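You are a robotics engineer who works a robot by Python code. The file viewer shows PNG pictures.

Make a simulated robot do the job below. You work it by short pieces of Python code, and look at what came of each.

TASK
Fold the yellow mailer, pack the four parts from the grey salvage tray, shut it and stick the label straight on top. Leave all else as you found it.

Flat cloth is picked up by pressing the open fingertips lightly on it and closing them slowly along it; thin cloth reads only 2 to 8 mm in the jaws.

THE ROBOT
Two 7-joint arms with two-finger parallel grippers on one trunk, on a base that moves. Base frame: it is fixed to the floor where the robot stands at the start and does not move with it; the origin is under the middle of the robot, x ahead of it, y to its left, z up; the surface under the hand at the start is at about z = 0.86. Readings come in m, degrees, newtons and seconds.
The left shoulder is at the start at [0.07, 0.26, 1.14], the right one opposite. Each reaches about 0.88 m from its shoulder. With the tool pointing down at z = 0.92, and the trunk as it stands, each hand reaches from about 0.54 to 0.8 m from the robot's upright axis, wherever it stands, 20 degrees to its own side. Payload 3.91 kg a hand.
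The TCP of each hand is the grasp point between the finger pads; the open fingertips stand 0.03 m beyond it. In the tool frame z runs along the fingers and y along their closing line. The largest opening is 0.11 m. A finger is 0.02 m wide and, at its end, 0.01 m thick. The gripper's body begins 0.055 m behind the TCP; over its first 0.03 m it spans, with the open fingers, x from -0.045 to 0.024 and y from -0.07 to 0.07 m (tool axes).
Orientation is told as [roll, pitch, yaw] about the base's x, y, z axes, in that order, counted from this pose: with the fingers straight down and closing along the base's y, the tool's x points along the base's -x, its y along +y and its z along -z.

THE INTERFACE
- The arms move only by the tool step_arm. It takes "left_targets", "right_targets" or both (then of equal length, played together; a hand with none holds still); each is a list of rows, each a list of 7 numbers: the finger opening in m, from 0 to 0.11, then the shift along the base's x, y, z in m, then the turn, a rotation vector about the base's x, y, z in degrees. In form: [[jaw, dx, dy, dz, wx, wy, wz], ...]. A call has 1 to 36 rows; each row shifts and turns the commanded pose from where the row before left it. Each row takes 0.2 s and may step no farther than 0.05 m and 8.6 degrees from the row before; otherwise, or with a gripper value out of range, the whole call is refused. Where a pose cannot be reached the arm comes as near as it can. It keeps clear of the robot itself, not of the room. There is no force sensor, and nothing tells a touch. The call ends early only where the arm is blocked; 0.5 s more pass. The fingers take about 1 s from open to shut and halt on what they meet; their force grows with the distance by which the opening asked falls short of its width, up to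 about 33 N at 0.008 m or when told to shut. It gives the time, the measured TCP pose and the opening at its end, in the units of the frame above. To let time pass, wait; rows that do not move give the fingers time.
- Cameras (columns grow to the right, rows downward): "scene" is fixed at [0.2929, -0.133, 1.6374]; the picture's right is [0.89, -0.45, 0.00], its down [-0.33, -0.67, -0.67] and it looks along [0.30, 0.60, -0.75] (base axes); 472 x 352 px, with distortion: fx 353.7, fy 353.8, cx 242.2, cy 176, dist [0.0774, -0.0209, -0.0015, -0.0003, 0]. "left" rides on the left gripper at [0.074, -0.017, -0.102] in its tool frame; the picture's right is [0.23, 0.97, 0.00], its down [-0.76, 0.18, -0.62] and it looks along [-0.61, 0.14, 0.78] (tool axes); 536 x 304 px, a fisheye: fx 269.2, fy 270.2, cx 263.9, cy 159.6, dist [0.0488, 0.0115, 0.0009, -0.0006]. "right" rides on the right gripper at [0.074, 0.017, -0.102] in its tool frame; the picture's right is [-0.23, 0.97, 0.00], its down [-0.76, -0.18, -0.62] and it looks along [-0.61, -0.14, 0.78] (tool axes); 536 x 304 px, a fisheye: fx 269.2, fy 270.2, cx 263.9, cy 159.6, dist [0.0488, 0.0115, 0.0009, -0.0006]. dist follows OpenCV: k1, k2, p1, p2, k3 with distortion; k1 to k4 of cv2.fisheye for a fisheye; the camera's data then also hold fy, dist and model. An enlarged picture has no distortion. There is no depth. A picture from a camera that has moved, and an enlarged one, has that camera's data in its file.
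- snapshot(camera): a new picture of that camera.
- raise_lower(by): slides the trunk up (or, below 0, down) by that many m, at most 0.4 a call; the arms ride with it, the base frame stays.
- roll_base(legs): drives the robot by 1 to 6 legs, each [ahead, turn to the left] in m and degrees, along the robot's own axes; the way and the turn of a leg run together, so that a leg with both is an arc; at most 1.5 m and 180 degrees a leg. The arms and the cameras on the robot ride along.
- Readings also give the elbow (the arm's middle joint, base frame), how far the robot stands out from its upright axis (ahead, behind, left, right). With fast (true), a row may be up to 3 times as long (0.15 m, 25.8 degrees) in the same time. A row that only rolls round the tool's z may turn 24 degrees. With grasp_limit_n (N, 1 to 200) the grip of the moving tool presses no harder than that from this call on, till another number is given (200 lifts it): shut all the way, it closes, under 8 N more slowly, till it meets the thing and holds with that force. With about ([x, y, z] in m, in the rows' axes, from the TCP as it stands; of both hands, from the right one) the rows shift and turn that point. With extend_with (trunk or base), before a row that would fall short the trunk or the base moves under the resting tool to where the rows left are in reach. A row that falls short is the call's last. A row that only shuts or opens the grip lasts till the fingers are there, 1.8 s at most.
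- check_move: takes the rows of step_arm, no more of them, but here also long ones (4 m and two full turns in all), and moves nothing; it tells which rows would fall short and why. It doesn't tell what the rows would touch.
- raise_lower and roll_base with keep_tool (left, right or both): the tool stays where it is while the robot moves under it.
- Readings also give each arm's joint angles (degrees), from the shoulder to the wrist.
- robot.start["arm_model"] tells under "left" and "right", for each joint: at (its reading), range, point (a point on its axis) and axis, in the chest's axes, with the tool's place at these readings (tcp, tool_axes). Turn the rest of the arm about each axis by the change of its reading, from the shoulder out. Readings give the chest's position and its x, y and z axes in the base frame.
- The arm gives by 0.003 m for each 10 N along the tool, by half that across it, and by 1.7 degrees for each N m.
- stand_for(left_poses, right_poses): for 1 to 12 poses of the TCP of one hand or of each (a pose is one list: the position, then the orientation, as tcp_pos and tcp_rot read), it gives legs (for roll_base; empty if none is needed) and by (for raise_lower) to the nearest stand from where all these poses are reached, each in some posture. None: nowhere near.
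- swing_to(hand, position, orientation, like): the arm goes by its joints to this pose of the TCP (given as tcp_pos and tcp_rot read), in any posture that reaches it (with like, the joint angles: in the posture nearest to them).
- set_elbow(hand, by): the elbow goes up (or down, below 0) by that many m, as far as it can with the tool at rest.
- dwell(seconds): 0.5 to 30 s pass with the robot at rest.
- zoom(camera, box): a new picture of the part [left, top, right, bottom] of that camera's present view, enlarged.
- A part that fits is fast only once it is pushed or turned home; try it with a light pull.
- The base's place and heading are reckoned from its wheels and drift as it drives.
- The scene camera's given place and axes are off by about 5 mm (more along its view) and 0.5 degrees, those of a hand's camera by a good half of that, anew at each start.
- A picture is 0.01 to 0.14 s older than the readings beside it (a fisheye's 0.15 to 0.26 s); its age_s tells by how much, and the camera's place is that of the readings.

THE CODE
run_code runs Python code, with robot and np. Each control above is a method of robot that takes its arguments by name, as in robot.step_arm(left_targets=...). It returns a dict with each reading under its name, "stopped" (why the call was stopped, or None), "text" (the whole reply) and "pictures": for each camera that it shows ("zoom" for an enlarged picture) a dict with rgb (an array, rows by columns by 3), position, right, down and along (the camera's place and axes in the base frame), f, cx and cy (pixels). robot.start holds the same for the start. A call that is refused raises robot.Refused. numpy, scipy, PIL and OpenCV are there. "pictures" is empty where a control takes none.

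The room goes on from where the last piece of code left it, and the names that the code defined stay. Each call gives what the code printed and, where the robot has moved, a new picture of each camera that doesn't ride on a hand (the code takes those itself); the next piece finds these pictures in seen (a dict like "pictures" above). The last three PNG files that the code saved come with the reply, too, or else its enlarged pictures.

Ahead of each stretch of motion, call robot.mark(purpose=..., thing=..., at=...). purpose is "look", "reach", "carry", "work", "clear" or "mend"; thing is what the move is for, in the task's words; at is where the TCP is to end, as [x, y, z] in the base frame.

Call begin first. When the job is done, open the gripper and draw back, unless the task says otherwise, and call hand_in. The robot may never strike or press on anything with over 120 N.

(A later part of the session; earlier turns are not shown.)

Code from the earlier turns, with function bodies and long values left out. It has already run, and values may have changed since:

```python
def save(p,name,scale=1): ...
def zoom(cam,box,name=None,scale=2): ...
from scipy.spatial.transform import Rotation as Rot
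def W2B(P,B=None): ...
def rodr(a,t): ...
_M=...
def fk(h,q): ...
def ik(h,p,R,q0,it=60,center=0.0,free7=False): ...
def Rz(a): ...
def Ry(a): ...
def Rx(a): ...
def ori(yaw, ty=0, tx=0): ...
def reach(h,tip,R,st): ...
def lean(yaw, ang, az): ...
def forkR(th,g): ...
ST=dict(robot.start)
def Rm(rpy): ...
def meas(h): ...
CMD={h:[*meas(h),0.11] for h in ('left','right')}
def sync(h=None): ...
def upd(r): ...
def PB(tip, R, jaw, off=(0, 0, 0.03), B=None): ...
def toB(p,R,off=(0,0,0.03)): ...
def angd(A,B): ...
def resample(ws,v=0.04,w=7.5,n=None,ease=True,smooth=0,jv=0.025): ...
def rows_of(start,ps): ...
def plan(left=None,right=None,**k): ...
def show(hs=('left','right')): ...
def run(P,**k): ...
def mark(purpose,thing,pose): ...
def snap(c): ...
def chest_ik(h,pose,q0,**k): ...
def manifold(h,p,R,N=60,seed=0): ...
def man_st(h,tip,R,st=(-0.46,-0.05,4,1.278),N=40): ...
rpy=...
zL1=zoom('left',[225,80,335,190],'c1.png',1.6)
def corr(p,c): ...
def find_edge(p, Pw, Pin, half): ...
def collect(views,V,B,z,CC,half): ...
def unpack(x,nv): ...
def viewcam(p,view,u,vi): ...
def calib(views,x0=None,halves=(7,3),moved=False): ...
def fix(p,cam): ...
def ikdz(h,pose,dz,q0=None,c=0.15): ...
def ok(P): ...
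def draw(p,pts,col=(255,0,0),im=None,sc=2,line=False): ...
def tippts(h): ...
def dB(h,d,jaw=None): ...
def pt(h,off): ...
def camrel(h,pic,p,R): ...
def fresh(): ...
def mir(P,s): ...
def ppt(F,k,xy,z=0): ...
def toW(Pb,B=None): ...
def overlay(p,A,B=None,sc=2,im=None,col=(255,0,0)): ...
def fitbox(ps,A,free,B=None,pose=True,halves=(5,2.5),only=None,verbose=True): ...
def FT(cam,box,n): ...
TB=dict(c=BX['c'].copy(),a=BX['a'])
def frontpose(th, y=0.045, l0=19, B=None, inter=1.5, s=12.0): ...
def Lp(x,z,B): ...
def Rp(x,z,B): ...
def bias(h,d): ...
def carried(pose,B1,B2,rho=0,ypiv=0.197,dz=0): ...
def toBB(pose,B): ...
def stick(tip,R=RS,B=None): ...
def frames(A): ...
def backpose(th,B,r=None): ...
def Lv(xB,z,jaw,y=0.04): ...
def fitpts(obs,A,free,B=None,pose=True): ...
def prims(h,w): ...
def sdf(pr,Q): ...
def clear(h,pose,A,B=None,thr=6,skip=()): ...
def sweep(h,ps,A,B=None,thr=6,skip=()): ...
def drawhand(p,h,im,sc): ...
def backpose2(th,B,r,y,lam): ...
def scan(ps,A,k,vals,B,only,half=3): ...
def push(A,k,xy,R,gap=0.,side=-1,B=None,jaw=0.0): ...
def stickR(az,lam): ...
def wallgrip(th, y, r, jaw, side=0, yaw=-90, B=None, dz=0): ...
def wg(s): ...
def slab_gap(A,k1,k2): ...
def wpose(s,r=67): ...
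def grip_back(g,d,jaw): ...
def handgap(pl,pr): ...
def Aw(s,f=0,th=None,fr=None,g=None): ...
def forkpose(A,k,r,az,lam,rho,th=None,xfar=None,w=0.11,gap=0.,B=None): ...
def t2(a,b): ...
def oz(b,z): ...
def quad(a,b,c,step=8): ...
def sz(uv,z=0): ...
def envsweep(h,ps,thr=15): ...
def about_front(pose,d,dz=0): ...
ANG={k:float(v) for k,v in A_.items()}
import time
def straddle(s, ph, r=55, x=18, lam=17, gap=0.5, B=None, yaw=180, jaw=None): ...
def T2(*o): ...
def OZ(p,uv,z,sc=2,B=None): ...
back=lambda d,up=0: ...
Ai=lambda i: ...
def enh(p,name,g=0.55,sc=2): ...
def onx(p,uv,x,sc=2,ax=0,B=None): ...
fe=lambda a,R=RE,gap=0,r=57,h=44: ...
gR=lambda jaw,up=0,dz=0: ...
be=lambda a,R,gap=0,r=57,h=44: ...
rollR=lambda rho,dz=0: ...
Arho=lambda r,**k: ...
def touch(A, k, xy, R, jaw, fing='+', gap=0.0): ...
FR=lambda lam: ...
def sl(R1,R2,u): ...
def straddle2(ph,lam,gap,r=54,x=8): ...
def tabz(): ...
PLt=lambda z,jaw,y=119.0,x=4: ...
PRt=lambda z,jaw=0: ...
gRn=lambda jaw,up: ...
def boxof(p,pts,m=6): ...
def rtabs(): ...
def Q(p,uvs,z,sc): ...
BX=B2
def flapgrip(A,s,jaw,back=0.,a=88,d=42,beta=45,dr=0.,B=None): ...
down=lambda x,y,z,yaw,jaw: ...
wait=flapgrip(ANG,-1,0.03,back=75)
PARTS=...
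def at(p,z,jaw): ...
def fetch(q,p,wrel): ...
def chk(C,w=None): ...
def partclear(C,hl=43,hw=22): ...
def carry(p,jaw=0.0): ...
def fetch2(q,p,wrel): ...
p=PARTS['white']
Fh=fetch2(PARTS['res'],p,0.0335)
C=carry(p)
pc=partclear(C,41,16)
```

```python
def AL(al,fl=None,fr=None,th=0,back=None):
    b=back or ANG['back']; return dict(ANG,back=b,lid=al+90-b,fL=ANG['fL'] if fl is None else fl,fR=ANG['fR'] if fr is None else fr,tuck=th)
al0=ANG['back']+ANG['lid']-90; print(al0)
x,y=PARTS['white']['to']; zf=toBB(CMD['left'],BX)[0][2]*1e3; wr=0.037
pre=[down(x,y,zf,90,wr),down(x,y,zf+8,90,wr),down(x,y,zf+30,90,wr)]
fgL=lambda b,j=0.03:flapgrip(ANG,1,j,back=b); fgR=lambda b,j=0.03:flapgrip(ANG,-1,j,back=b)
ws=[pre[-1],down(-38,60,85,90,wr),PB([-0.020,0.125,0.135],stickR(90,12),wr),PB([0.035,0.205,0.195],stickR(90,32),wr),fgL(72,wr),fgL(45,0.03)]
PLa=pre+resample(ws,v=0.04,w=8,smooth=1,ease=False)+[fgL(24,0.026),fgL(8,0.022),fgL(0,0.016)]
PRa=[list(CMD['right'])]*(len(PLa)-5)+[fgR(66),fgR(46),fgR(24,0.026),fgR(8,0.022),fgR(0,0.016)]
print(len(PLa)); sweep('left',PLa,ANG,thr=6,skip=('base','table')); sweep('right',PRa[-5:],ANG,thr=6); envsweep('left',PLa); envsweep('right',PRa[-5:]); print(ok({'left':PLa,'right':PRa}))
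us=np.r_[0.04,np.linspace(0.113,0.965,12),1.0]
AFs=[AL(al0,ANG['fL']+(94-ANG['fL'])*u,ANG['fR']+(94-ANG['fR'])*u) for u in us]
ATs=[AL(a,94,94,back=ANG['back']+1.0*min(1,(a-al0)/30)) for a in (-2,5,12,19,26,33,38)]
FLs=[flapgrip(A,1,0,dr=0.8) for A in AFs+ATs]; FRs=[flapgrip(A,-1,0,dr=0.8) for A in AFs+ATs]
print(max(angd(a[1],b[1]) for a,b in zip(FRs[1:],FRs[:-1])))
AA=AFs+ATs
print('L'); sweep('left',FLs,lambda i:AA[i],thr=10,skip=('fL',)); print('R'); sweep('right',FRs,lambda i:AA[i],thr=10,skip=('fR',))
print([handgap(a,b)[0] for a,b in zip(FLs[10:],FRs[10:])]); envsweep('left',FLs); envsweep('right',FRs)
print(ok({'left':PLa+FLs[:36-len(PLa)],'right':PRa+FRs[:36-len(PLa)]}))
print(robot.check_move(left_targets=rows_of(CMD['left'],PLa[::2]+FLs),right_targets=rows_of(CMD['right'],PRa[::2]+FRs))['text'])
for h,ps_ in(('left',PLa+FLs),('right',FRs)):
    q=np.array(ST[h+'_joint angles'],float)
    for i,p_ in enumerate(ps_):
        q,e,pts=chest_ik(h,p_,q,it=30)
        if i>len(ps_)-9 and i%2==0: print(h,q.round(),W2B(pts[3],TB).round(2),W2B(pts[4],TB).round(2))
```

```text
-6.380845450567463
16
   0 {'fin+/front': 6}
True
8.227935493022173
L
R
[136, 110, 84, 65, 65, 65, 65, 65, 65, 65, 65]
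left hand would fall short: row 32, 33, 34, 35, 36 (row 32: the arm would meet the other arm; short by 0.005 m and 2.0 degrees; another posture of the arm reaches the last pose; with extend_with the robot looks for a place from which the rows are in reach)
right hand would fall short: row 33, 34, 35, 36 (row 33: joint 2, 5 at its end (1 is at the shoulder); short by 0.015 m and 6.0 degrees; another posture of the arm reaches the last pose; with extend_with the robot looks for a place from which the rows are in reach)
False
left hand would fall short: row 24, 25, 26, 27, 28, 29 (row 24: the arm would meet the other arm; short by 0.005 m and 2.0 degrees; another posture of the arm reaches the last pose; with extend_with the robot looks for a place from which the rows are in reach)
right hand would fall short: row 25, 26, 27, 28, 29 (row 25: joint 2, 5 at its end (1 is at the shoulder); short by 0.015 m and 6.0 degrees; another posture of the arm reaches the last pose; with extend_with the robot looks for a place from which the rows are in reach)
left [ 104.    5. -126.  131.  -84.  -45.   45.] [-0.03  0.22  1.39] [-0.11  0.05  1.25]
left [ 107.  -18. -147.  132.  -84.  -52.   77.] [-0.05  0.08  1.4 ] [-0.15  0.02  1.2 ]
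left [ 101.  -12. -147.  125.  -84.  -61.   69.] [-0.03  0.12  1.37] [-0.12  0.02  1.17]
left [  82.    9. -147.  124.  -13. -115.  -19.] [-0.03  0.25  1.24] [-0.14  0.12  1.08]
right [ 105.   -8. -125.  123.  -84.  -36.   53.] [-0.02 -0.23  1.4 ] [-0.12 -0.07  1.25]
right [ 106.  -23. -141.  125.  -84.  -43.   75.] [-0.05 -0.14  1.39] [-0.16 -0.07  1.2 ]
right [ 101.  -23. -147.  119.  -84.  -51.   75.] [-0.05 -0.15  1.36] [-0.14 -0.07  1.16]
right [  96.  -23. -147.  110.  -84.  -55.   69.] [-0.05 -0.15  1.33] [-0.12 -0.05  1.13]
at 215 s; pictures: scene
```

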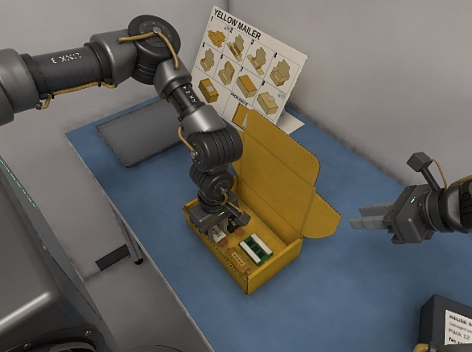

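```python
AM=robot.start['arm_model']
for h in('left','right'):
    print(h,[ (j['range']) for j in (AM[h]['joints'] if 'joints' in AM[h] else [])] or AM[h])
print(robot.stand_for(left_poses=[list(p_[0])+list(rpy(p_[1])) for p_ in FLs[::4]+[FLs[-1]]],right_poses=[list(p_[0])+list(rpy(p_[1])) for p_ in FRs[::4]+[FRs[-1]]])['text'])
print(W2B(ST['chest position'],TB), ST['left_joint angles'], ST['right_joint angles'])
```

```text
left {'at': [-19.01, 132.26, 18.04, 112.38, -66.82, 33.55, 133.46], 'range': [[-66.0, 170.0], [-23.0, 147.0], [-147.0, 147.0], [2.0, 144.0], [-84.0, 84.0], [-115.0, 115.0], [-172.0, 172.0]], 'point': [[0.0698, 0.1875, 0.0001], [0.0698, 0.2599, 0.0001], [0.0947, 0.3439, 0.0723], [0.1829, 0.5335, 0.2379], [0.3902, 0.4421, 0.1789], [0.4197, 0.4732, 0.1143], [0.4197, 0.4732, 0.0593]], 'axis': [[0.0, -1.0, -0.0002], [0.9455, 0.0001, -0.3256], [-0.219, -0.74, -0.6359], [0.0637, 0.6395, -0.7661], [-0.5732, -0.605, -0.5526], [-0.7259, 0.6878, 0.0], [0.0, 0.0, 1.0]], 'slides': [False, False, False, False, False, False, False], 'tcp': [0.4197, 0.4732, -0.0757], 'tool_axes': [[-1.0, 0.0, 0.0], [0.0, 1.0, 0.0], [0.0, 0.0, -1.0]]}
right {'at': [123.77, -0.55, -100.59, 95.91, -75.27, 32.45, -172.46], 'range': [[-66.0, 170.0], [-23.0, 147.0], [-147.0, 147.0], [2.0, 144.0], [-84.0, 84.0], [-115.0, 115.0], [-172.0, 172.0]], 'point': [[0.0698, -0.188, 0.0], [0.0698, -0.2604, 0.0], [0.1642, -0.2593, 0.0631], [0.3872, -0.2263, 0.2055], [0.4151, 0.0038, 0.1725], [0.4563, 0.0093, 0.107], [0.4563, 0.0093, 0.052]], 'axis': [[0.0, -1.0, -0.0002], [0.556, 0.0002, -0.8312], [0.8311, 0.0095, 0.556], [-0.548, 0.1836, 0.8161], [0.8364, 0.1107, 0.5368], [-0.1314, 0.9913, 0.0003], [0.0002, 0.0003, -1.0]], 'slides': [False, False, False, False, False, False, False], 'tcp': [0.4564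, 0.0093, -0.083], 'tool_axes': [[-1.0, -0.0001, -0.0002], [-0.0001, 1.0, 0.0003], [0.0002, 0.0003, -1.0]]}
legs: []
by: 0.0
[-0.46085802 -0.0624747   1.3214    ] [84.7, 8.2, -117.9, 103.3, -62.9, -11.4, -87.6] [95.1, 34.2, -107.0, 72.6, -53.6, 50.0, -136.8]
at 215 s; pictures: scene
```

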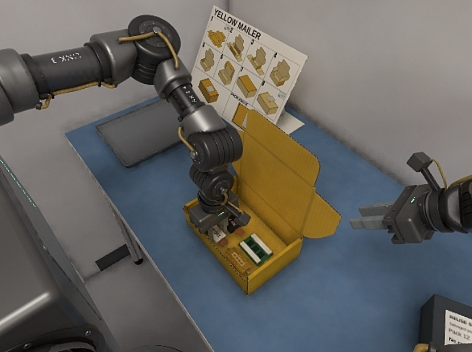

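```python
def manifold(h,pose,q0=None,off=(0,0,0),step=6.0,nmax=70):
    A=np.array(ST['chest axes']).T; c=np.array(ST['chest position'])+Rz(TB['a'])@np.array(off,float)
    p=A.T@(pose[0]-c); R=A.T@pose[1]; rg=_M[h]['rg']
    def solve(q):
        for k in range(60):
            pp,RR,pts,axs=fk(h,q); e=np.r_[p-pp,0.3*Rot.from_matrix(R@RR.T).as_rotvec()]; J=np.vstack([np.cross(axs,pp-pts).T,0.3*axs.T])
            if np.linalg.norm(e)<2e-4: return q,J,pts
            dq=np.degrees(J.T@np.linalg.solve(J@J.T+1e-5*np.eye(6),e)); q=q+dq*min(1,12/np.abs(dq).max())
        return None,None,None
    q,J,pts=solve(np.array(q0 if q0 is not None else [40,35,-50,110,-20,-30,0],float)); out=[]
    if q is None: return out
    for sg in(1,-1):
        qq,JJ,pp=q,J,pts; prev=None
        for i in range(nmax):
            if not(sg==-1 and i==0): out.append((sg*i,qq.copy(),min((qq-rg[:,0]).min(),(rg[:,1]-qq).min()),W2B(A@pp[3]+c,TB)))
            n=np.linalg.svd(JJ)[2][-1]
            n=n*(np.sign(n@prev) if prev is not None else sg*np.sign(n[2])); prev=n
            qq,JJ,pp=solve(qq+step*n)
            if qq is None or min((qq-rg[:,0]).min(),(rg[:,1]-qq).min())<-45: break
    return sorted(out,key=lambda o:o[0])
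def summ(M,m=3):
    g=[o for o in M if o[2]>m]
    if not g: return 'none (best %s)'%(round(max([o[2] for o in M])) if M else None)
    b=max(g,key=lambda o:o[2]); return 'elbow z %.2f..%.2f q3 %d..%d | best m=%d q=%s el=%s'%(min(o[3][2] for o in g),max(o[3][2] for o in g),min(o[1][2] for o in g),max(o[1][2] for o in g),b[2],b[1].round().astype(int).tolist(),b[3].round(2))
for off in((0,0,0),(-0.1,0,0)):
    print('off',off)
    for h,S in(('left',FLs),('right',FRs)):
        for i in(0,7,13,16,18,20): print(' ',h,i,summ(manifold(h,S[i],off=off)))
```

```text
off (0, 0, 0)
  left 0 elbow z 1.21..1.38 q3 -141..-59 | best m=39 q=[88, 43, -104, 86, -44, 35, -125] el=[-0.11  0.45  1.31]
  left 7 elbow z 1.15..1.42 q3 -143..-44 | best m=20 q=[64, 48, -66, 124, -64, -29, -67] el=[-0.16  0.47  1.21]
  left 13 elbow z 1.40..1.47 q3 -142..-123 | best m=14 q=[110, 6, -130, 128, -69, -39, 33] el=[-0.04  0.23  1.43]
  left 16 none (best -66)
  left 18 none (best -41)
  left 20 none (best -18)
  right 0 elbow z 1.21..1.38 q3 -143..-62 | best m=40 q=[88, 35, -105, 82, -43, 37, -125] el=[-0.05 -0.5   1.3 ]
  right 7 elbow z 1.16..1.42 q3 -140..-53 | best m=20 q=[72, 40, -78, 123, -61, -33, -59] el=[-0.08 -0.53  1.23]
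  right 13 elbow z 1.41..1.48 q3 -143..-122 | best m=13 q=[113, -9, -131, 121, -66, -30, 44] el=[-0.04 -0.22  1.45]
  right 16 none (best -59)
  right 18 none (best -5)
  right 20 none (best -24)
off (-0.1, 0, 0)
  left 0 elbow z 1.20..1.34 q3 -143..-99 | best m=34 q=[89, 25, -111, 48, -49, 55, -137] el=[-0.15  0.34  1.31]
  left 7 elbow z 1.14..1.42 q3 -143..-36 | best m=41 q=[86, 43, -97, 103, -41, -15, -74] el=[-0.21  0.44  1.3 ]
  left 13 elbow z 1.31..1.45 q3 -140..-97 | best m=22 q=[104, 15, -122, 106, -61, -34, 2] el=[-0.14  0.28  1.39]
  left 16 elbow z 1.36..1.39 q3 -143..-132 | best m=8 q=[101, 2, -136, 116, -75, -60, 39] el=[-0.12  0.2   1.37]
  left 18 elbow z 1.15..1.29 q3 -141..-88 | best m=19 q=[82, 22, -125, 118, -23, -96, -31] el=[-0.15  0.33  1.25]
  left 20 none (best -2)
  right 0 elbow z 1.20..1.33 q3 -142..-112 | best m=31 q=[89, 16, -116, 41, -47, 61, -138] el=[-0.11 -0.38  1.3 ]
  right 7 elbow z 1.13..1.42 q3 -140..-38 | best m=41 q=[87, 36, -99, 103, -41, -18, -69] el=[-0.15 -0.51  1.3 ]
  right 13 elbow z 1.34..1.46 q3 -143..-107 | best m=21 q=[106, 1, -126, 101, -62, -28, 15] el=[-0.11 -0.29  1.41]
  right 16 elbow z 1.37..1.39 q3 -141..-135 | best m=6 q=[103, -13, -139, 110, -77, -49, 51] el=[-0.13 -0.2   1.38]
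  right 18 elbow z 1.08..1.26 q3 -142..-73 | best m=13 q=[78, 14, -125, 113, 2, -101, -55] el=[-0.12 -0.37  1.23]
  right 20 none (best -9)
at 215 s; pictures: none, as the robot has not moved
```

```python
def seq(s,beta,a=88,d=42,alm=35):
    As=[AL(al0,ANG['fL']+(94-ANG['fL'])*u,ANG['fR']+(94-ANG['fR'])*u) for u in np.linspace(0,1,12)]+[AL(x,94,94) for x in np.linspace(al0,alm,7)[1:]]
    return [flapgrip(A,s,0,a=a,d=d,beta=beta) for A in As]
def track(h,S,off,q0=None,center=0.3):
    A=np.array(ST['chest axes']).T; c=np.array(ST['chest position'])+Rz(TB['a'])@np.array(off,float); rg=_M[h]['rg']
    q=np.array(q0 if q0 is not None else ST[h+'_joint angles'],float); out=[]
    for i,p_ in enumerate(S):
        qn,e,pts=ik(h,A.T@(p_[0]-c),A.T@p_[1],q,it=(40 if i==0 else 16),center=center)
        out.append((qn,e,min((qn-rg[:,0]).min(),(rg[:,1]-qn).min()),np.abs(qn-q).max() if i else 0,W2B(A@pts[3]+c,TB))); q=qn
    return out
for beta in(45,58):
  for off in((0,0,-0.1),(0,0,-0.2),(0,0,0.1),(-0.1,0,0),(-0.1,0,-0.1),(-0.1,0,-0.2),(-0.17,0,-0.1),(-0.17,0,-0.2)):
    s_=''
    for h,sg in(('left',1),('right',-1)):
        o=track(h,seq(sg,beta),off); s_+=' | %s emax %.3f m %s dq %d'%(h[0],max(x[1] for x in o),[int(o[i][2]) for i in(0,6,11,13,15,17)],max(x[3] for x in o))
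    print(beta,off,s_)
```

```text
45 (0, 0, -0.1)  | l emax 0.130 m [31, 17, 11, 0, 0, 0] dq 24 | r emax 0.132 m [34, 17, 12, 2, 0, 0] dq 21
45 (0, 0, -0.2)  | l emax 0.095 m [28, 18, 13, 0, 0, 0] dq 25 | r emax 0.097 m [32, 18, 13, 7, 0, 0] dq 16
45 (0, 0, 0.1)  | l emax 0.049 m [36, 30, 5, 0, 4, 0] dq 66 | r emax 0.112 m [35, 30, 5, 0, 0, 0] dq 86
45 (-0.1, 0, 0)  | l emax 0.048 m [23, 37, 10, 7, 0, 3] dq 57 | r emax 0.080 m [18, 37, 9, 5, 0, 0] dq 20
45 (-0.1, 0, -0.1)  | l emax 0.075 m [23, 30, 12, 10, 0, 0] dq 25 | r emax 0.070 m [20, 30, 11, 8, 0, 0] dq 18
45 (-0.1, 0, -0.2)  | l emax 0.046 m [19, 25, 12, 12, 5, 0] dq 23 | r emax 0.046 m [17, 26, 12, 11, 4, 0] dq 17
45 (-0.17, 0, -0.1)  | l emax 0.027 m [10, 35, 12, 14, 5, 0] dq 36 | r emax 0.036 m [11, 36, 11, 11, 2, 0] dq 22
45 (-0.17, 0, -0.2)  | l emax 0.011 m [11, 30, 12, 14, 9, 0] dq 21 | r emax 0.025 m [13, 32, 11, 12, 6, 0] dq 21
58 (0, 0, -0.1)  | l emax 0.072 m [25, 20, 14, 6, 0, 0] dq 20 | r emax 0.077 m [28, 21, 15, 12, 0, 0] dq 16
58 (0, 0, -0.2)  | l emax 0.056 m [23, 19, 13, 7, 0, 0] dq 34 | r emax 0.041 m [27, 20, 14, 14, 3, 0] dq 16
58 (0, 0, 0.1)  | l emax 0.057 m [34, 29, 11, 6, 0, 2] dq 59 | r emax 0.091 m [35, 28, 10, 4, 0, 0] dq 20
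58 (-0.1, 0, 0)  | l emax 0.030 m [19, 26, 13, 14, 5, 0] dq 32 | r emax 0.032 m [14, 26, 12, 12, 3, 0] dq 21
58 (-0.1, 0, -0.1)  | l emax 0.021 m [16, 22, 13, 14, 9, 0] dq 24 | r emax 0.017 m [13, 23, 13, 13, 7, 0] dq 18
58 (-0.1, 0, -0.2)  | l emax 0.000 m [8, 19, 13, 14, 11, 2] dq 26 | r emax 0.000 m [7, 21, 13, 14, 11, 2] dq 18
58 (-0.17, 0, -0.1)  | l emax 0.377 m [0, 0, 0, 0, 0, 0] dq 28 | r emax 0.021 m [0, 25, 12, 14, 10, 0] dq 18
58 (-0.17, 0, -0.2)  | l emax 0.336 m [0, 0, 0, 0, 0, 0] dq 31 | r emax 0.024 m [0, 23, 11, 14, 12, 5] dq 23
at 215 s; pictures: none, as the robot has not moved
```

```python
rng=np.random.default_rng(0)
def allsol(h,pose,off=(0,0,0),n=60):
    A=np.array(ST['chest axes']).T; c=np.array(ST['chest position'])+Rz(TB['a'])@np.array(off,float); rg=_M[h]['rg']; out=[]
    for _ in range(n):
        q0=rg[:,0]+(rg[:,1]-rg[:,0])*rng.uniform(0.1,0.9,7)
        q,e,pts=ik(h,A.T@(pose[0]-c),A.T@pose[1],q0,it=40)
        if e<1e-3: out.append((q,min((q-rg[:,0]).min(),(rg[:,1]-q).min()),W2B(A@pts[3]+c,TB)))
    return sorted(out,key=lambda o:o[0][2])
t_=time.time()
S=seq(1,50)
for i in(6,9,11,13,15,17):
    o=[x for x in allsol('left',S[i]) if x[1]>4]; print('pose',i,len(o))
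    for x in o[::max(1,len(o)//6)]: print('    ',x[0].round().astype(int).tolist(),int(x[1]),x[2].round(2))
print(time.time()-t_)
```

```text
pose 6 11
     [103, 44, -122, 121, -33, -18, -62] 22 [-0.12  0.45  1.37]
     [93, 47, -107, 121, -43, -19, -64] 22 [-0.13  0.47  1.33]
     [93, 47, -106, 121, -44, -19, -64] 22 [-0.13  0.47  1.33]
     [91, 47, -104, 121, -45, -19, -64] 22 [-0.13  0.47  1.32]
     [91, 48, -103, 121, -46, -20, -64] 22 [-0.13  0.47  1.32]
     [89, 48, -100, 121, -48, -20, -65] 22 [-0.13  0.47  1.31]
     [86, 48, -96, 121, -50, -20, -65] 23 [-0.13  0.47  1.3 ]
     [81, 48, -87, 121, -56, -21, -66] 23 [-0.14  0.47  1.28]
     [78, 48, -83, 121, -58, -21, -66] 23 [-0.14  0.47  1.27]
     [69, 47, -69, 120, -67, -22, -68] 16 [-0.14  0.46  1.23]
     [60, 43, -55, 120, -77, -24, -69] 6 [-0.15  0.45  1.19]
pose 9 10
     [117, 18, -141, 128, -35, -36, -9] 5 [-0.06  0.31  1.46]
     [108, 26, -125, 128, -51, -36, -11] 16 [-0.06  0.35  1.41]
     [108, 26, -125, 128, -51, -36, -11] 16 [-0.06  0.35  1.41]
     [107, 26, -125, 128, -52, -36, -11] 16 [-0.06  0.35  1.41]
     [99, 30, -111, 128, -64, -37, -12] 16 [-0.07  0.38  1.36]
     [94, 32, -104, 128, -70, -37, -12] 13 [-0.07  0.38  1.34]
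     [88, 32, -95, 127, -77, -38, -13] 6 [-0.07  0.39  1.31]
     [88, 32, -95, 127, -77, -38, -13] 6 [-0.07  0.39  1.31]
     [87, 33, -93, 127, -79, -38, -13] 4 [-0.07  0.39  1.3 ]
     [86, 33, -93, 127, -80, -38, -13] 4 [-0.07  0.39  1.3 ]
pose 11 7
     [118, 2, -141, 126, -49, -31, 27] 6 [-0.05  0.2   1.48]
     [110, 9, -128, 126, -65, -32, 26] 18 [-0.04  0.25  1.44]
     [106, 12, -121, 125, -73, -33, 25] 11 [-0.04  0.27  1.41]
     [105, 13, -120, 125, -74, -33, 25] 10 [-0.04  0.27  1.41]
     [103, 14, -116, 125, -78, -34, 24] 6 [-0.03  0.28  1.39]
     [103, 14, -116, 125, -78, -34, 24] 5 [-0.03  0.28  1.39]
     [103, 14, -116, 125, -78, -34, 24] 5 [-0.03  0.28  1.39]
pose 13 9
     [108, -11, -143, 134, -80, -51, 67] 4 [-0.04  0.12  1.41]
     [78, 26, -126, 134, 59, -103, -114] 10 [-0.07  0.36  1.23]
     [72, 30, -116, 134, 50, -104, -114] 10 [-0.08  0.37  1.2 ]
     [25, 22, -46, 134, -12, -104, -117] 10 [-0.23  0.33  1.  ]
     [15, 10, -26, 134, -33, -104, -118] 10 [-0.28  0.25  0.97]
     [14, 8, -24, 134, -36, -104, -118] 10 [-0.28  0.24  0.96]
     [13, 4, -20, 134, -41, -104, -119] 10 [-0.29  0.22  0.96]
     [12, 0, -15, 134, -47, -104, -119] 10 [-0.29  0.2   0.96]
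     [10, -15, 1, 134, -69, -103, -120] 8 [-0.3   0.11  0.97]
pose 15 12
     [75, 27, -122, 135, -3, -105, -56] 9 [-0.07  0.36  1.22]
     [60, 32, -100, 135, -22, -105, -58] 9 [-0.12  0.39  1.15]
     [56, 33, -94, 135, -27, -105, -58] 9 [-0.13  0.39  1.13]
     [35, 29, -63, 135, -52, -105, -60] 9 [-0.2   0.37  1.05]
     [28, 25, -51, 135, -62, -104, -61] 8 [-0.22  0.35  1.02]
     [-3, -13, -35, 135, 74, -50, 118] 8 [-0.39  0.09  0.96]
pose 17 2
     [-1, 13, -59, 129, 72, -31, 157] 11 [-0.39  0.26  0.95]
     [-2, 12, -57, 129, 71, -31, 157] 13 [-0.4   0.25  0.95]
15.210812330245972
at 215 s; pictures: none, as the robot has not moved
```

```python
save(zoom('scene',[410,280,472,352]),'z.png',2.2)
try:
    save(zL1,'zl.png',2)
except Exception as e: print(e)
save(snap('right'),'right.png',2)
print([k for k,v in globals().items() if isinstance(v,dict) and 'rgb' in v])
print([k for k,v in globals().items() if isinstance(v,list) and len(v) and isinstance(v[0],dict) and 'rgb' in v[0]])
print(list(robot.start['pictures']))
```

```text
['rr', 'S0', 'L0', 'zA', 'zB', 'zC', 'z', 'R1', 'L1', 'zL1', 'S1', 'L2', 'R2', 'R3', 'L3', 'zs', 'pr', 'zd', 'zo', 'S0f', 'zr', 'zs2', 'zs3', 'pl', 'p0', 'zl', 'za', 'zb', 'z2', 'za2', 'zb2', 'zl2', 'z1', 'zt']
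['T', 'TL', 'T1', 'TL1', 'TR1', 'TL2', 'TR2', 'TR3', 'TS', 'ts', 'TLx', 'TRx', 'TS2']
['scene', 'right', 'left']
at 215 s; pictures: z.png, zl.png, right.png
```

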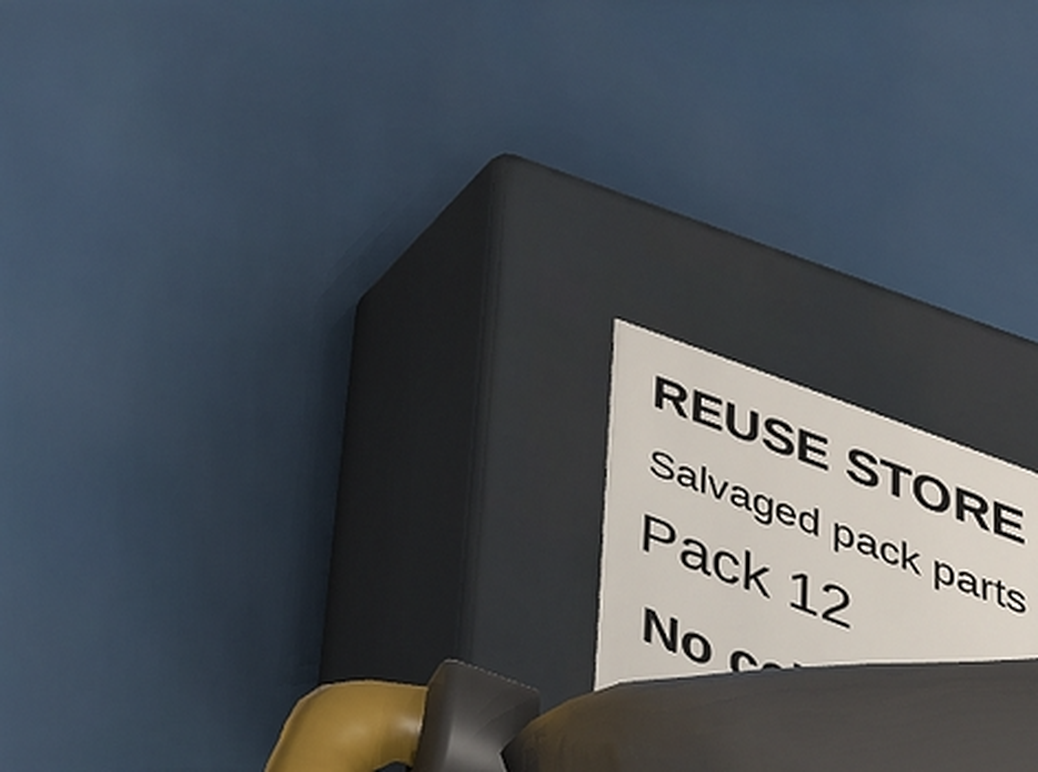

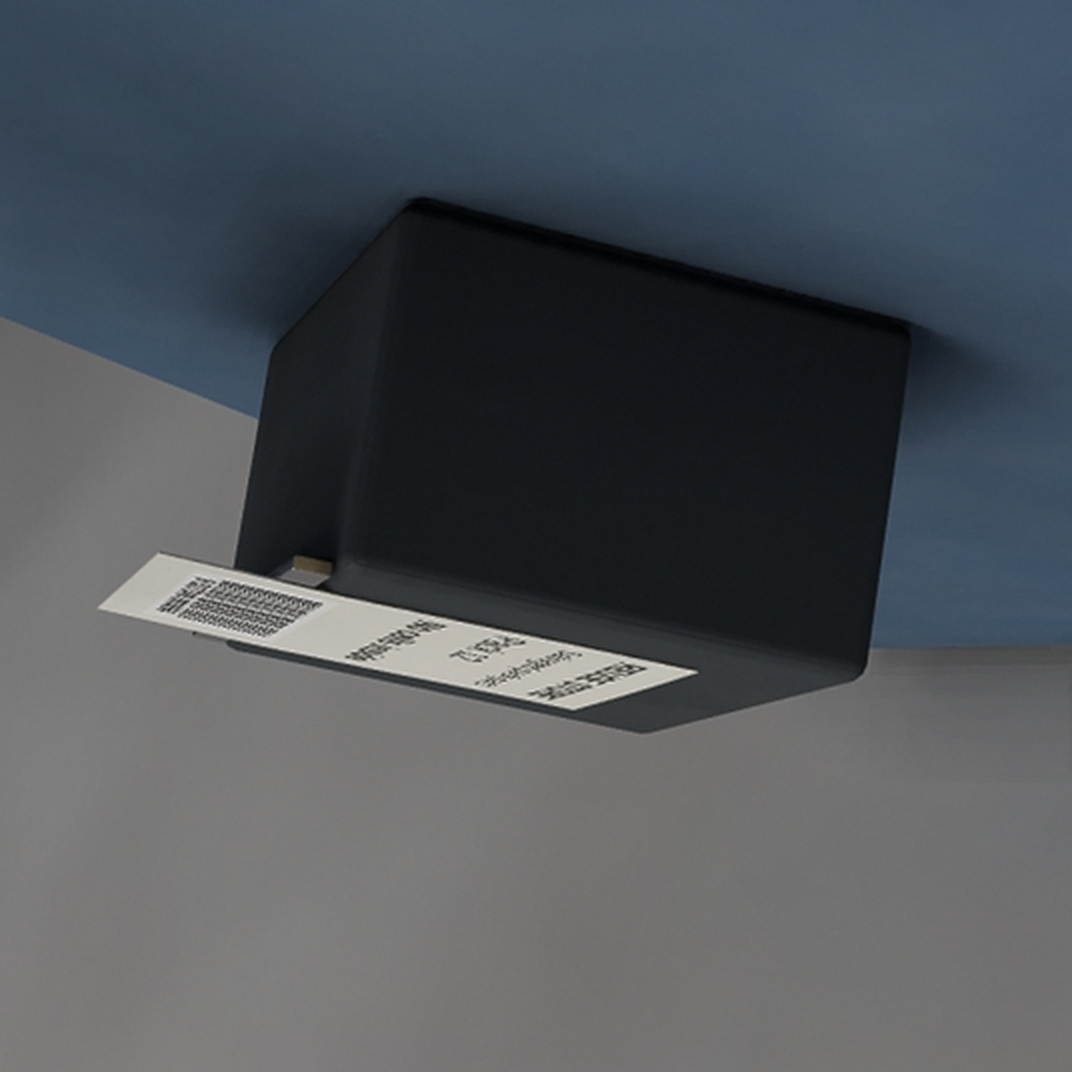

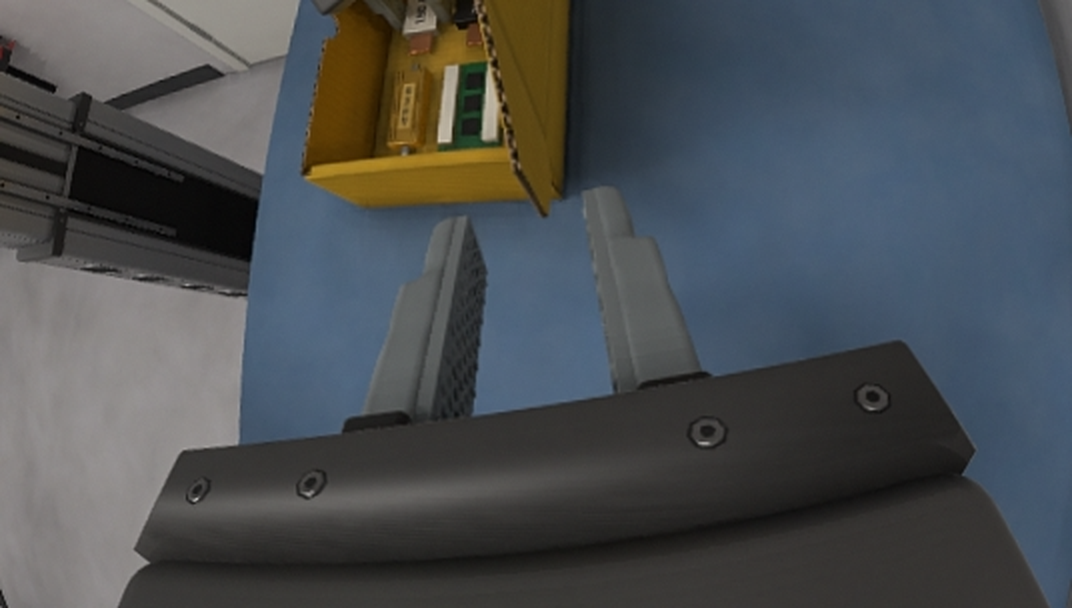

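```python
import re
def okoff(L,R,off):
    o=Rz(TB['a'])@np.array(off,float); a={}
    for h,S in(('left',L),('right',R)):
        if S: a[h+'_targets']=rows_of(CMD[h],[[p_[0]-o,p_[1],p_[2]] for p_ in S])
    t=robot.check_move(**a)['text']
    return 'OK' if 'every row' in t and 'short' not in t else ' / '.join(l[:110] for l in t.split('\n'))
def seq2(s,beta,alm,a=88,d=42):
    As=[AL(al0,ANG['fL']+(94-ANG['fL'])*u,ANG['fR']+(94-ANG['fR'])*u) for u in np.linspace(0,1,8)]+[AL(x,94,94) for x in np.arange(0,alm+0.1,4)]
    return [flapgrip(A,s,0,a=a,d=d,beta=beta) for A in As]
for beta in(50,58):
  for off in((0,0,0),(0,0,-0.2),(-0.08,0,-0.1),(-0.08,0,-0.2),(-0.12,0,-0.1),(-0.12,0,-0.2),(-0.12,0,-0.28),(-0.16,0,-0.2)):
    L=[ws[1],ws[3]]+seq2(1,beta,40); R=[wait,wait]+seq2(-1,beta,40)
    print(beta,off,okoff(L,R,off))
print('row 11 is alpha 0; 4 deg a row')
```

```text
50 (0, 0, 0) left hand would fall short: row 14, 15, 16, 17, 18, 19, 20, 21 (row 14: the arm would meet the other arm; shor / right hand would fall short: row 14, 15, 16, 17, 18, 19, 20, 21 (row 14: joint 2, 5 at its end (1 is at the sh
50 (0, 0, -0.2) left hand would fall short: row 15, 16, 17, 18, 19, 20, 21 (row 15: joint 3, 4 at its end (1 is at the shoulde / right hand would fall short: row 16, 17, 18, 19, 20, 21 (row 16: the arm would meet the robot's body; short by
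50 (-0.08, 0, -0.1) left hand would fall short: row 17, 18, 19, 20, 21 (row 17: the arm would meet the other arm; short by 0.011 m / right hand would fall short: row 17, 18, 19, 20, 21 (row 17: joint 5 at its end (1 is at the shoulder); short 
50 (-0.08, 0, -0.2) left hand would fall short: row 18, 19, 20, 21 (row 18: the arm would meet the other arm; short by 0.003 m and / right hand would fall short: row 19, 20, 21 (row 19: joint 2, 5 at its end (1 is at the shoulder); short by 0.
50 (-0.12, 0, -0.1) left hand would fall short: row 18, 19, 20, 21 (row 18: the arm would meet the other arm; short by 0.01 m and  / right hand would fall short: row 19, 20, 21 (row 19: joint 2, 3, 5 at its end (1 is at the shoulder); short by
50 (-0.12, 0, -0.2) left hand would fall short: row 19, 20, 21 (row 19: the arm would meet the other arm; short by 0.006 m and 3.0 / right hand would fall short: row 20, 21 (row 20: joint 2, 5 at its end (1 is at the shoulder); short by 0.008 
50 (-0.12, 0, -0.28) left hand would fall short: row 21 (row 21: the arm would meet the other arm; short by 0.01 m and 4.0 degrees; / right hand would fall short: row 1, 2, 21 (row 1: the arm is stretched; short by 0.028 m and 0.0 degrees; anot
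50 (-0.16, 0, -0.2) left hand would fall short: row 20, 21 (row 20: the arm would meet the other arm; short by 0.006 m and 3.0 deg / right hand would fall short: row 1, 2, 3, 21 (row 1: the arm is stretched; short by 0.059 m and 0.0 degrees; a
58 (0, 0, 0) left hand would fall short: row 15, 16, 17, 18, 19, 20, 21 (row 15: the arm would meet the other arm; short by / right hand would fall short: row 16, 17, 18, 19, 20, 21 (row 16: joint 2, 5 at its end (1 is at the shoulder);
58 (0, 0, -0.2) left hand would fall short: row 16, 17, 18, 19, 20, 21 (row 16: joint 3, 4 at its end (1 is at the shoulder);  / right hand would fall short: row 17, 18, 19, 20, 21 (row 17: the arm would meet the robot's body; short by 0.0
58 (-0.08, 0, -0.1) left hand would fall short: row 18, 19, 20, 21 (row 18: the arm would meet the other arm; short by 0.003 m and / right hand would fall short: row 19, 20, 21 (row 19: joint 2, 5 at its end (1 is at the shoulder); short by 0.
58 (-0.08, 0, -0.2) left hand would fall short: row 20, 21 (row 20: the arm would meet the robot's body; short by 0.004 m and 2.0  / right hand would fall short: row 21 (row 21: joint 2, 5 at its end (1 is at the shoulder); short by 0.012 m an
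58 (-0.12, 0, -0.1) left hand would fall short: row 19, 20, 21 (row 19: the arm would meet the other arm; short by 0.003 m and 1.0 / right hand would fall short: row 20, 21 (row 20: joint 2, 3, 5 at its end (1 is at the shoulder); short by 0.0
58 (-0.12, 0, -0.2) left hand would fall short: row 21 (row 21: joint 5 at its end (1 is at the shoulder); short by 0.007 m and 3.
58 (-0.12, 0, -0.28) left hand would fall short: row 3 (row 3: joint 3 at its end (1 is at the shoulder); short by 0.01 m and 1.0 d / right hand would fall short: row 1, 2, 3 (row 1: the arm is stretched; short by 0.028 m and 0.0 degrees; anoth
58 (-0.16, 0, -0.2) left hand would fall short: row 3 (row 3: joint 3 at its end (1 is at the shoulder); short by 0.024 m and 2.0  / right hand would fall short: row 1, 2, 3 (row 1: the arm is stretched; short by 0.059 m and 0.0 degrees; anoth
row 11 is alpha 0; 4 deg a row
at 215 s; pictures: scene
```

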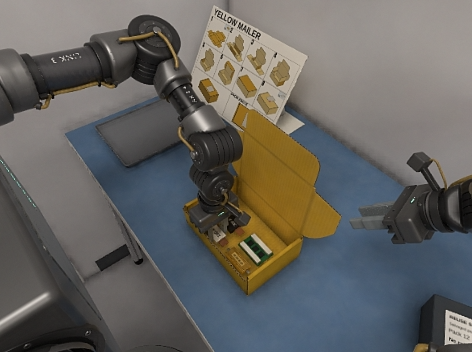

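```python
def tuckfork(A,pitch,sig,w=0.060,y=0.,r=None,gap=0.,B=None):
    # left hand, closing along x; front finger ('+') on the tuck, rear finger ('-') on the lid (or at radius r on the tuck only)
    R=Ry(-pitch)@stickR(90,sig); F=frames(A); w2=w*500
    def sup(k,ys):
        n=-F[k][0][:,2]; C=np.array([(x,yy,30) for x in(-8.5,8.5) for yy in ys],float)@R.T; i=np.argmin(C@n); return n,C[i],C
    nt,ct,Ct=sup('tuck',(w2+0.5,w2+8.5)); nl,cl,_=sup('lid',(-w2-0.5,-w2-8.5)); P0=ppt(F,'tuck',(309.8,0))[0]*1e3; ut=F['tuck'][0][:,0]
    M=np.array([nt,[0,1,0],nl if r is None else ut]); cm=Ct.mean(0)
    b=np.array([nt@P0+1.15+gap-nt@ct,y-cm[1],(nl@P0+1.15-nl@cl) if r is None else ut@P0+r-ut@cm])
    t=np.linalg.solve(M,b); p=PB(t/1e3,R,w,off=(0,0,0),B=B)
    return p,dict(r=round(float(ut@(t+ct-P0))),p=round(float(-F['lid'][0][:,0]@(t+cl-P0))),rear=round(float(nl@(t+cl-P0)-1.15),1))
ALM=28; bk=87.5
OFF=(-0.10,0,-0.2)
for sig in(0,25,40):
    K=[tuckfork(AL(ALM,89,94,th,bk),0,sig,r=52,y=-10) for th in(0,15,30,45,60,75,88)]+[tuckfork(AL(al,89,89,99,bk),max(0,al+49.5-90),sig,y=-10) for al in(28,36,44,52,60,68,72)]
    print(sig,[k[1] for k in K][5:])
    L=[ws[1],ws[3]]+seq2(1,55,ALM,d=48)[::2]+[seq2(1,55,ALM,d=48)[-1],PB([-0.06,0.17,0.24],stickR(135,45),0.03)]+[k[0] for k in K]
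    print(len(L),okoff(L,None,OFF))
bs=stick((100,-40,48),stickR(-90,50))
R=[wait]+seq2(-1,55,ALM,d=48)[::2]+[seq2(-1,55,ALM,d=48)[-1],PB([-0.03,-0.19,0.14],stickR(-135,55),0),PB([0.1,-0.16,0.08],stickR(-90,50),0),bs]
print(okoff(None,R,OFF))
# label poses (rough), closing line vertical, camera to the right or left
def flatR(az,pitch,cam): return lean(az,90-pitch,az)@Rz(cam*90)
for cam in(1,-1):
  for daz in(0,25):
    LB=[PB([0.06,-0.53,0.09],flatR(207+daz,8,cam),0.03,B=TB),PB([0.12,-0.495,0.075],flatR(207+daz,5,cam),0.03,B=TB),PB([0.06,-0.45,0.13],flatR(200+daz,5,cam),0,B=TB),PB([0.0,-0.2,0.13],flatR(190+daz,5,cam),0),PB([-0.03,0,0.12],flatR(180+daz,8,cam),0),PB([-0.03,0,0.09],flatR(180+daz,8,cam),0)]
    print(cam,daz,(flatR(180,0,cam)[:,0]).round(1),okoff(None,[bs,PB([0.1,-0.25,0.15],stickR(-100,55),0)]+LB,OFF))
```

```text
0 [{'r': 48, 'p': 15, 'rear': 6.5}, {'r': 48, 'p': 26, 'rear': 4.4}, {'r': 53, 'p': 36, 'rear': 0.0}, {'r': 49, 'p': 42, 'rear': 0.0}, {'r': 46, 'p': 46, 'rear': 0.0}, {'r': 46, 'p': 46, 'rear': -0.0}, {'r': 46, 'p': 46, 'rear': 0.0}, {'r': 46, 'p': 46, 'rear': 0.0}, {'r': 46, 'p': 46, 'rear': 0.0}]
26 OK
25 [{'r': 49, 'p': 15, 'rear': 5.8}, {'r': 50, 'p': 26, 'rear': 2.8}, {'r': 53, 'p': 36, 'rear': 0.0}, {'r': 49, 'p': 42, 'rear': 0.0}, {'r': 46, 'p': 46, 'rear': 0.0}, {'r': 46, 'p': 46, 'rear': 0.0}, {'r': 46, 'p': 46, 'rear': 0.0}, {'r': 46, 'p': 46, 'rear': 0.0}, {'r': 46, 'p': 46, 'rear': 0.0}]
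26 OK
40 [{'r': 49, 'p': 15, 'rear': 5.4}, {'r': 51, 'p': 26, 'rear': 2.0}, {'r': 53, 'p': 36, 'rear': -0.0}, {'r': 49, 'p': 42, 'rear': 0.0}, {'r': 46, 'p': 46, 'rear': 0.0}, {'r': 46, 'p': 46, 'rear': -0.0}, {'r': 46, 'p': 46, 'rear': 0.0}, {'r': 46, 'p': 46, 'rear': -0.0}, {'r': 46, 'p': 46, 'rear': 0.0}]
26 OK
OK
1 0 [-0. -1.  0.] right hand would fall short: row 7, 8 (row 7: the arm would meet the robot's body; short by 0.143 m and 7.0 de
1 25 [-0. -1.  0.] right hand would fall short: row 8 (row 8: the arm would meet the other arm; short by 0.016 m and 0.0 degrees;
-1 0 [0. 1. 0.] right hand would fall short: row 3, 4, 5, 6, 7, 8 (row 3: joint 3, 7 at its end (1 is at the shoulder); short 
-1 25 [0. 1. 0.] right hand would fall short: row 5, 6, 7, 8 (row 5: joint 3, 7 at its end (1 is at the shoulder); short by 0.0
at 215 s; pictures: scene
```

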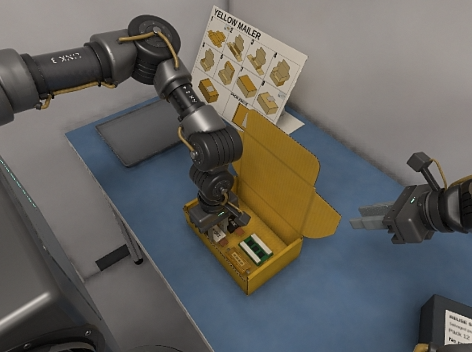

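```python
GP=dict(a=88,d=48,beta=55)
fgL=lambda b,j=0.03:flapgrip(ANG,1,j,back=b,**GP); fgR=lambda b,j=0.03:flapgrip(ANG,-1,j,back=b,**GP)
ws=[pre[-1],down(-38,60,85,90,wr),PB([-0.020,0.125,0.135],stickR(90,10),wr),PB([0.035,0.200,0.195],stickR(90,26),wr),fgL(68,wr)]
PLa=pre+resample(ws,v=0.04,w=8,smooth=1,ease=True)
PRa=[list(CMD['right'])]*(len(PLa)-3)+resample([list(CMD['right']),fgR(64)],n=3,ease=False)
sweep('left',PLa,ANG,thr=8,skip=('base','table')); sweep('right',PRa[-3:],ANG,thr=8); envsweep('left',PLa)
if ok({'left':PLa,'right':PRa}):
    mark('reach','lid flaps of the yellow mailer',fgL(0)); r=run({'left':PLa,'right':PRa})
def fitall(free=('back','lid','fR','fL','tuck'),cams=('scene','left','right'),A=None,only=('fR','fL','tuck','oR','oL','iL','iR','front','lid')):
    out={}
    for c in cams:
        ps_=FT('scene',[170,95,350,300],(2,3)) if c=='scene' else FT(c,[20,0,516,220],(3,1))
        print(c,end=' '); out[c]=fitbox(ps_,A or ANG,list(free),B=BX,only=list(only))+(ps_,)
    return out
o1=fitall()
save(zoom('scene',[180,170,310,300]),'z.png',2)
save(overlay(fix(snap('left'),'left'),ANG,BX,2),'left.png'); save(overlay(fix(snap('right'),'right'),ANG,BX,2),'right.png')
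```

```text
0 {'tip+/front': 8, 'fin+/front': 6, 'car+/front': 7}
   1 {'fin+/front': 7}
l tipB [104.5 199.2 217.1] zB [-0.11 -0.58 -0.81] err [ 0.9 -1.  -2.7] 0.3 jaw 0.0373 q [101, 40, -110, 80, -58, 41, -133] el [-0.1   0.44  1.37]
r tipB [ 118.1 -196.6  214.1] zB [-0.21  0.56 -0.8 ] err [ 0.3 -0.5 -0.7] 0.2 jaw 0.0299 q [99, 31, -109, 76, -57, 43, -134] el [-0.05 -0.47  1.36]
scene pose vs BX [0.3 0.5] 0.01 {'back': np.float64(84.8), 'lid': np.float64(-0.3), 'fR': np.float64(-10.9), 'fL': np.float64(-0.0), 'tuck': np.float64(-0.2)}
   n/res {'fL': (15, 0.1), 'fR': (17, 0.2), 'iL': (5, 0.0), 'iR': (3, 1.0), 'oL': (4, 0.7), 'oR': (6, 0.1), 'tuck': (10, 0.3)}
left pose vs BX [-0.7  1. ] -0.18 {'back': np.float64(85.7), 'lid': np.float64(-0.3), 'fR': np.float64(-12.2), 'fL': np.float64(-1.3), 'tuck': np.float64(0.1)}
   n/res {'fL': (8, 0.1), 'front': (9, 0.2), 'iL': (3, 0.5), 'oL': (4, 0.9)}
right pose vs BX [-0.5 -0.9] -0.72 {'back': np.float64(86.0), 'lid': np.float64(-1.2), 'fR': np.float64(-14.2), 'fL': np.float64(-2.2), 'tuck': np.float64(0.1)}
   n/res {'fR': (6, 0.0), 'front': (6, 0.1), 'oR': (3, 0.1)}
at 219 s; pictures: scene, z.png, left.png, right.png
```

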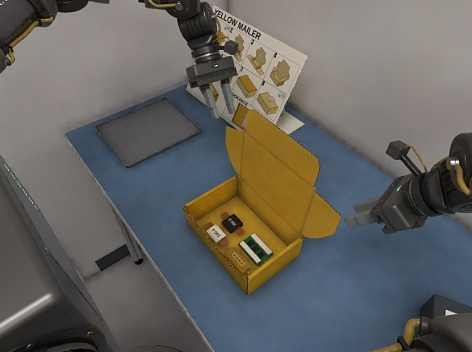

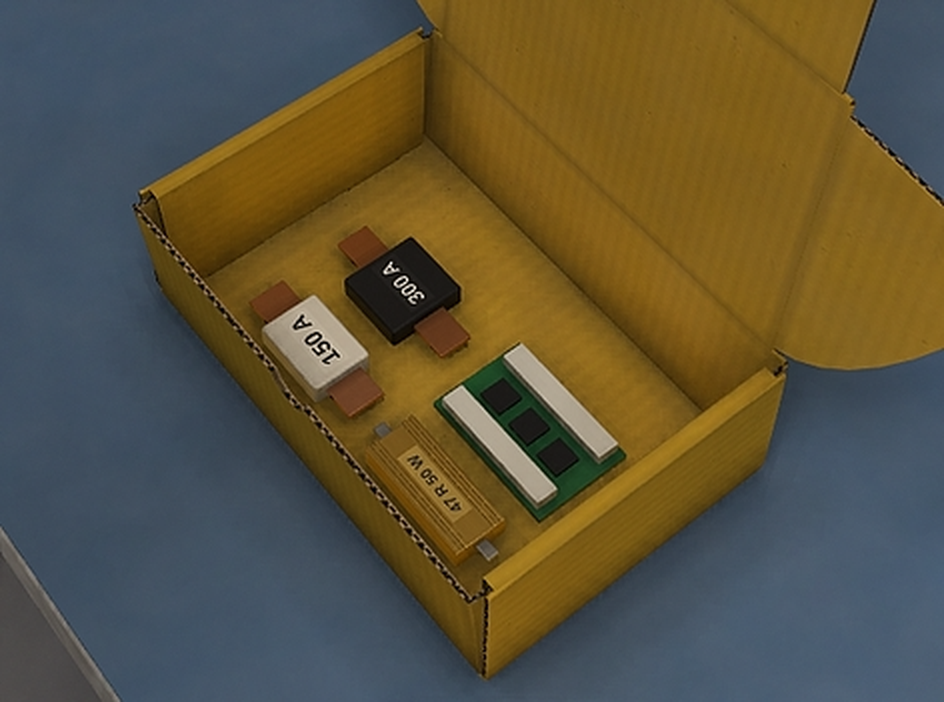

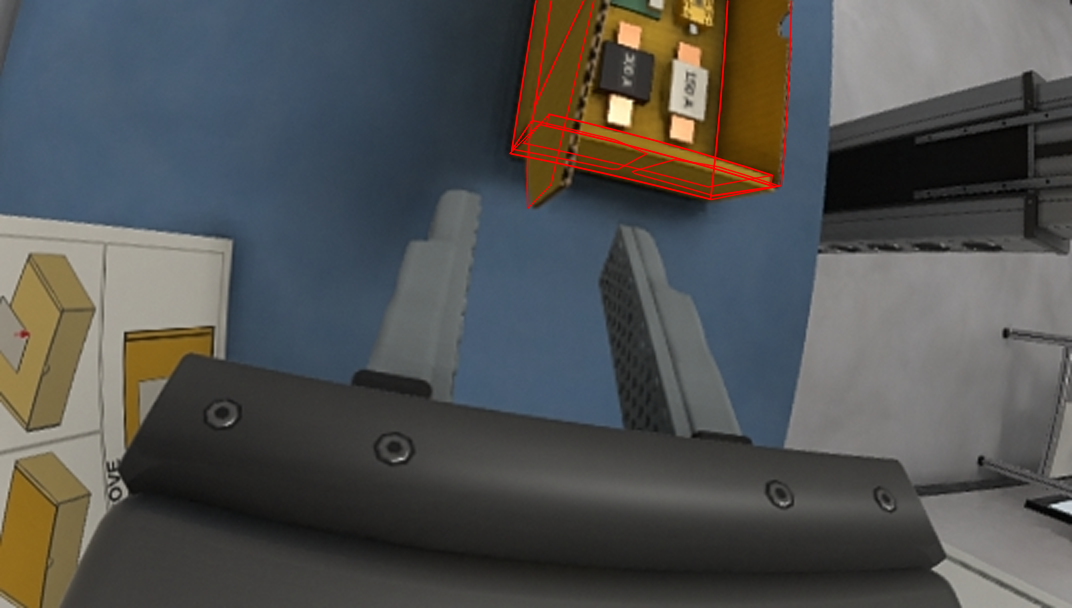

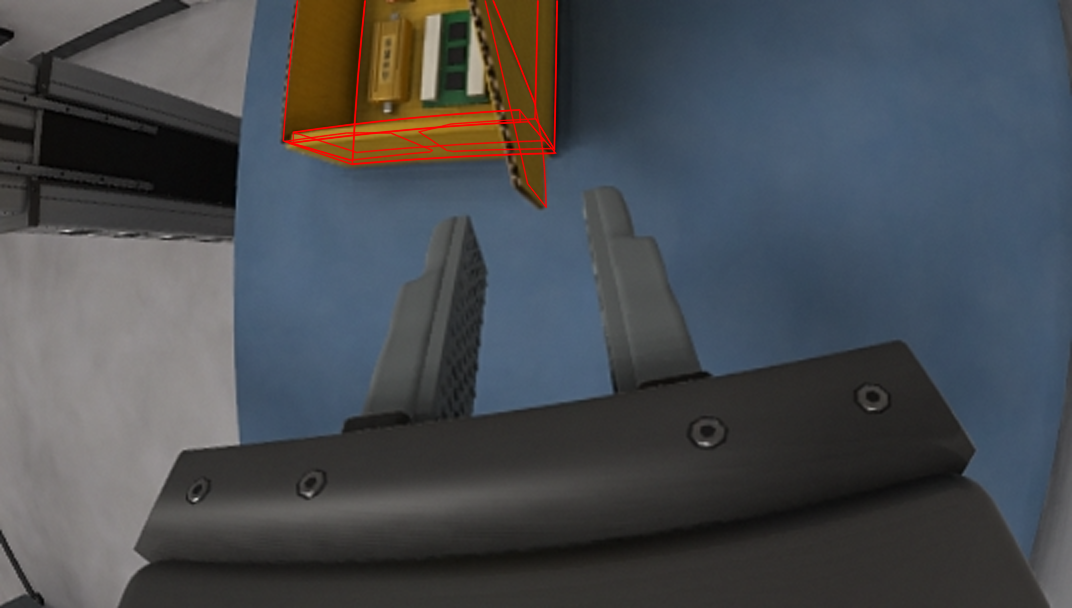

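```python
mark('reach','lid flaps of the yellow mailer',fgL(0))
r=upd(robot.roll_base(legs=[[-0.10,0]],keep_tool='both')); print(r['text'][:200]); show()
if not r.get('stopped'):
    r=upd(robot.raise_lower(by=-0.20,keep_tool='both')); print(r['text']); show()
o2=fitall()
save(overlay(fix(snap('left'),'left'),ANG,BX,2),'left.png'); save(overlay(fix(snap('right'),'right'),ANG,BX,2),'right.png')
```

```text
t: 221.5
left_tcp_pos: [0.5647, 0.5359, 1.1022]
left_tcp_rot: [7.8, 35.1, 104.6]
left_gripper_width: 0.0373
left_joint angles: [99.5, 17.6, -131.8, 38.5, -52.0, 69.9, -142.1]
left_elbow: [0.3007, 0.57
l tipB [107.7 196.6 217.1] zB [-0.11 -0.57 -0.81] err [ 4.1 -3.6 -2.7] 0.2 jaw 0.0373 q [100, 18, -132, 38, -52, 70, -142] el [-0.14  0.31  1.36]
r tipB [ 121.8 -197.6  213.5] zB [-0.21  0.56 -0.8 ] err [ 3.9 -1.5 -1.4] 0.4 jaw 0.0299 q [97, 8, -136, 32, -46, 77, -139] el [-0.11 -0.33  1.34]
t: 225.1
left_tcp_pos: [0.5651, 0.5336, 1.1019]
left_tcp_rot: [7.8, 35.1, 104.5]
left_gripper_width: 0.0373
left_joint angles: [119.2, 15.6, -146.6, 40.7, -34.3, 89.1, -119.4]
left_elbow: [0.275, 0.5648, 1.2793]
right_tcp_pos: [0.6728, 0.1222, 1.0988]
right_tcp_rot: [-7.9, 36.0, -70.3]
right_gripper_width: 0.0299
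right_joint angles: [114.0, 6.0, -146.9, 29.0, -36.6, 96.8, -124.0]
right_elbow: [0.4421, -0.0395, 1.2545]
trunk travel left (down, up): [-0.629, 0.311]
robot x, y, heading: [-0.0379, 0.1337, 13.3]
stands out: [0.784, 0.284, 0.42, 0.356]
chest position: [-0.0373, 0.1339, 1.1217]
chest axes: [[0.9718, 0.2358, -0.0002], [-0.2358, 0.9718, 0.0], [0.0002, 0.0, 1.0]]
l tipB [107.5 194.2 216.8] zB [-0.12 -0.57 -0.81] err [ 4. -6. -3.] 0.3 jaw 0.0373 q [119, 16, -147, 41, -34, 89, -119] el [-0.17  0.3   1.28]
r tipB [ 121.1 -196.7  214. ] zB [-0.21  0.56 -0.8 ] err [ 3.2 -0.6 -0.9] 0.4 jaw 0.0299 q [114, 6, -147, 29, -37, 97, -124] el [-0.13 -0.32  1.25]
scene pose vs BX [0.3 0.4] 0.06 {'back': np.float64(84.9), 'lid': np.float64(-0.4), 'fR': np.float64(-10.8), 'fL': np.float64(-0.3), 'tuck': np.float64(-0.4)}
   n/res {'fL': (14, 0.1), 'fR': (16, 0.2), 'front': (1, 0.4), 'iL': (6, 0.1), 'iR': (4, 0.8), 'oL': (5, 0.3), 'oR': (7, 0.2), 'tuck': (11, 0.3)}
left pose vs BX [-0.4 -2.7] -0.43 {'back': np.float64(84.8), 'lid': np.float64(0.4), 'fR': np.float64(-12.2), 'fL': np.float64(0.4), 'tuck': np.float64(0.1)}
   n/res {'fL': (7, 0.0), 'front': (7, 0.1), 'iL': (2, 0.6), 'oL': (5, 0.3)}
right pose vs BX [ 0.1 -2.2] -0.31 {'back': np.float64(86.5), 'lid': np.float64(-1.5), 'fR': np.float64(-14.2), 'fL': np.float64(-2.2), 'tuck': np.float64(0.1)}
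   n/res {'fR': (4, 0.0), 'front': (7, 0.1), 'oR': (3, 0.0)}
at 225 s; pictures: scene, left.png, right.png
```

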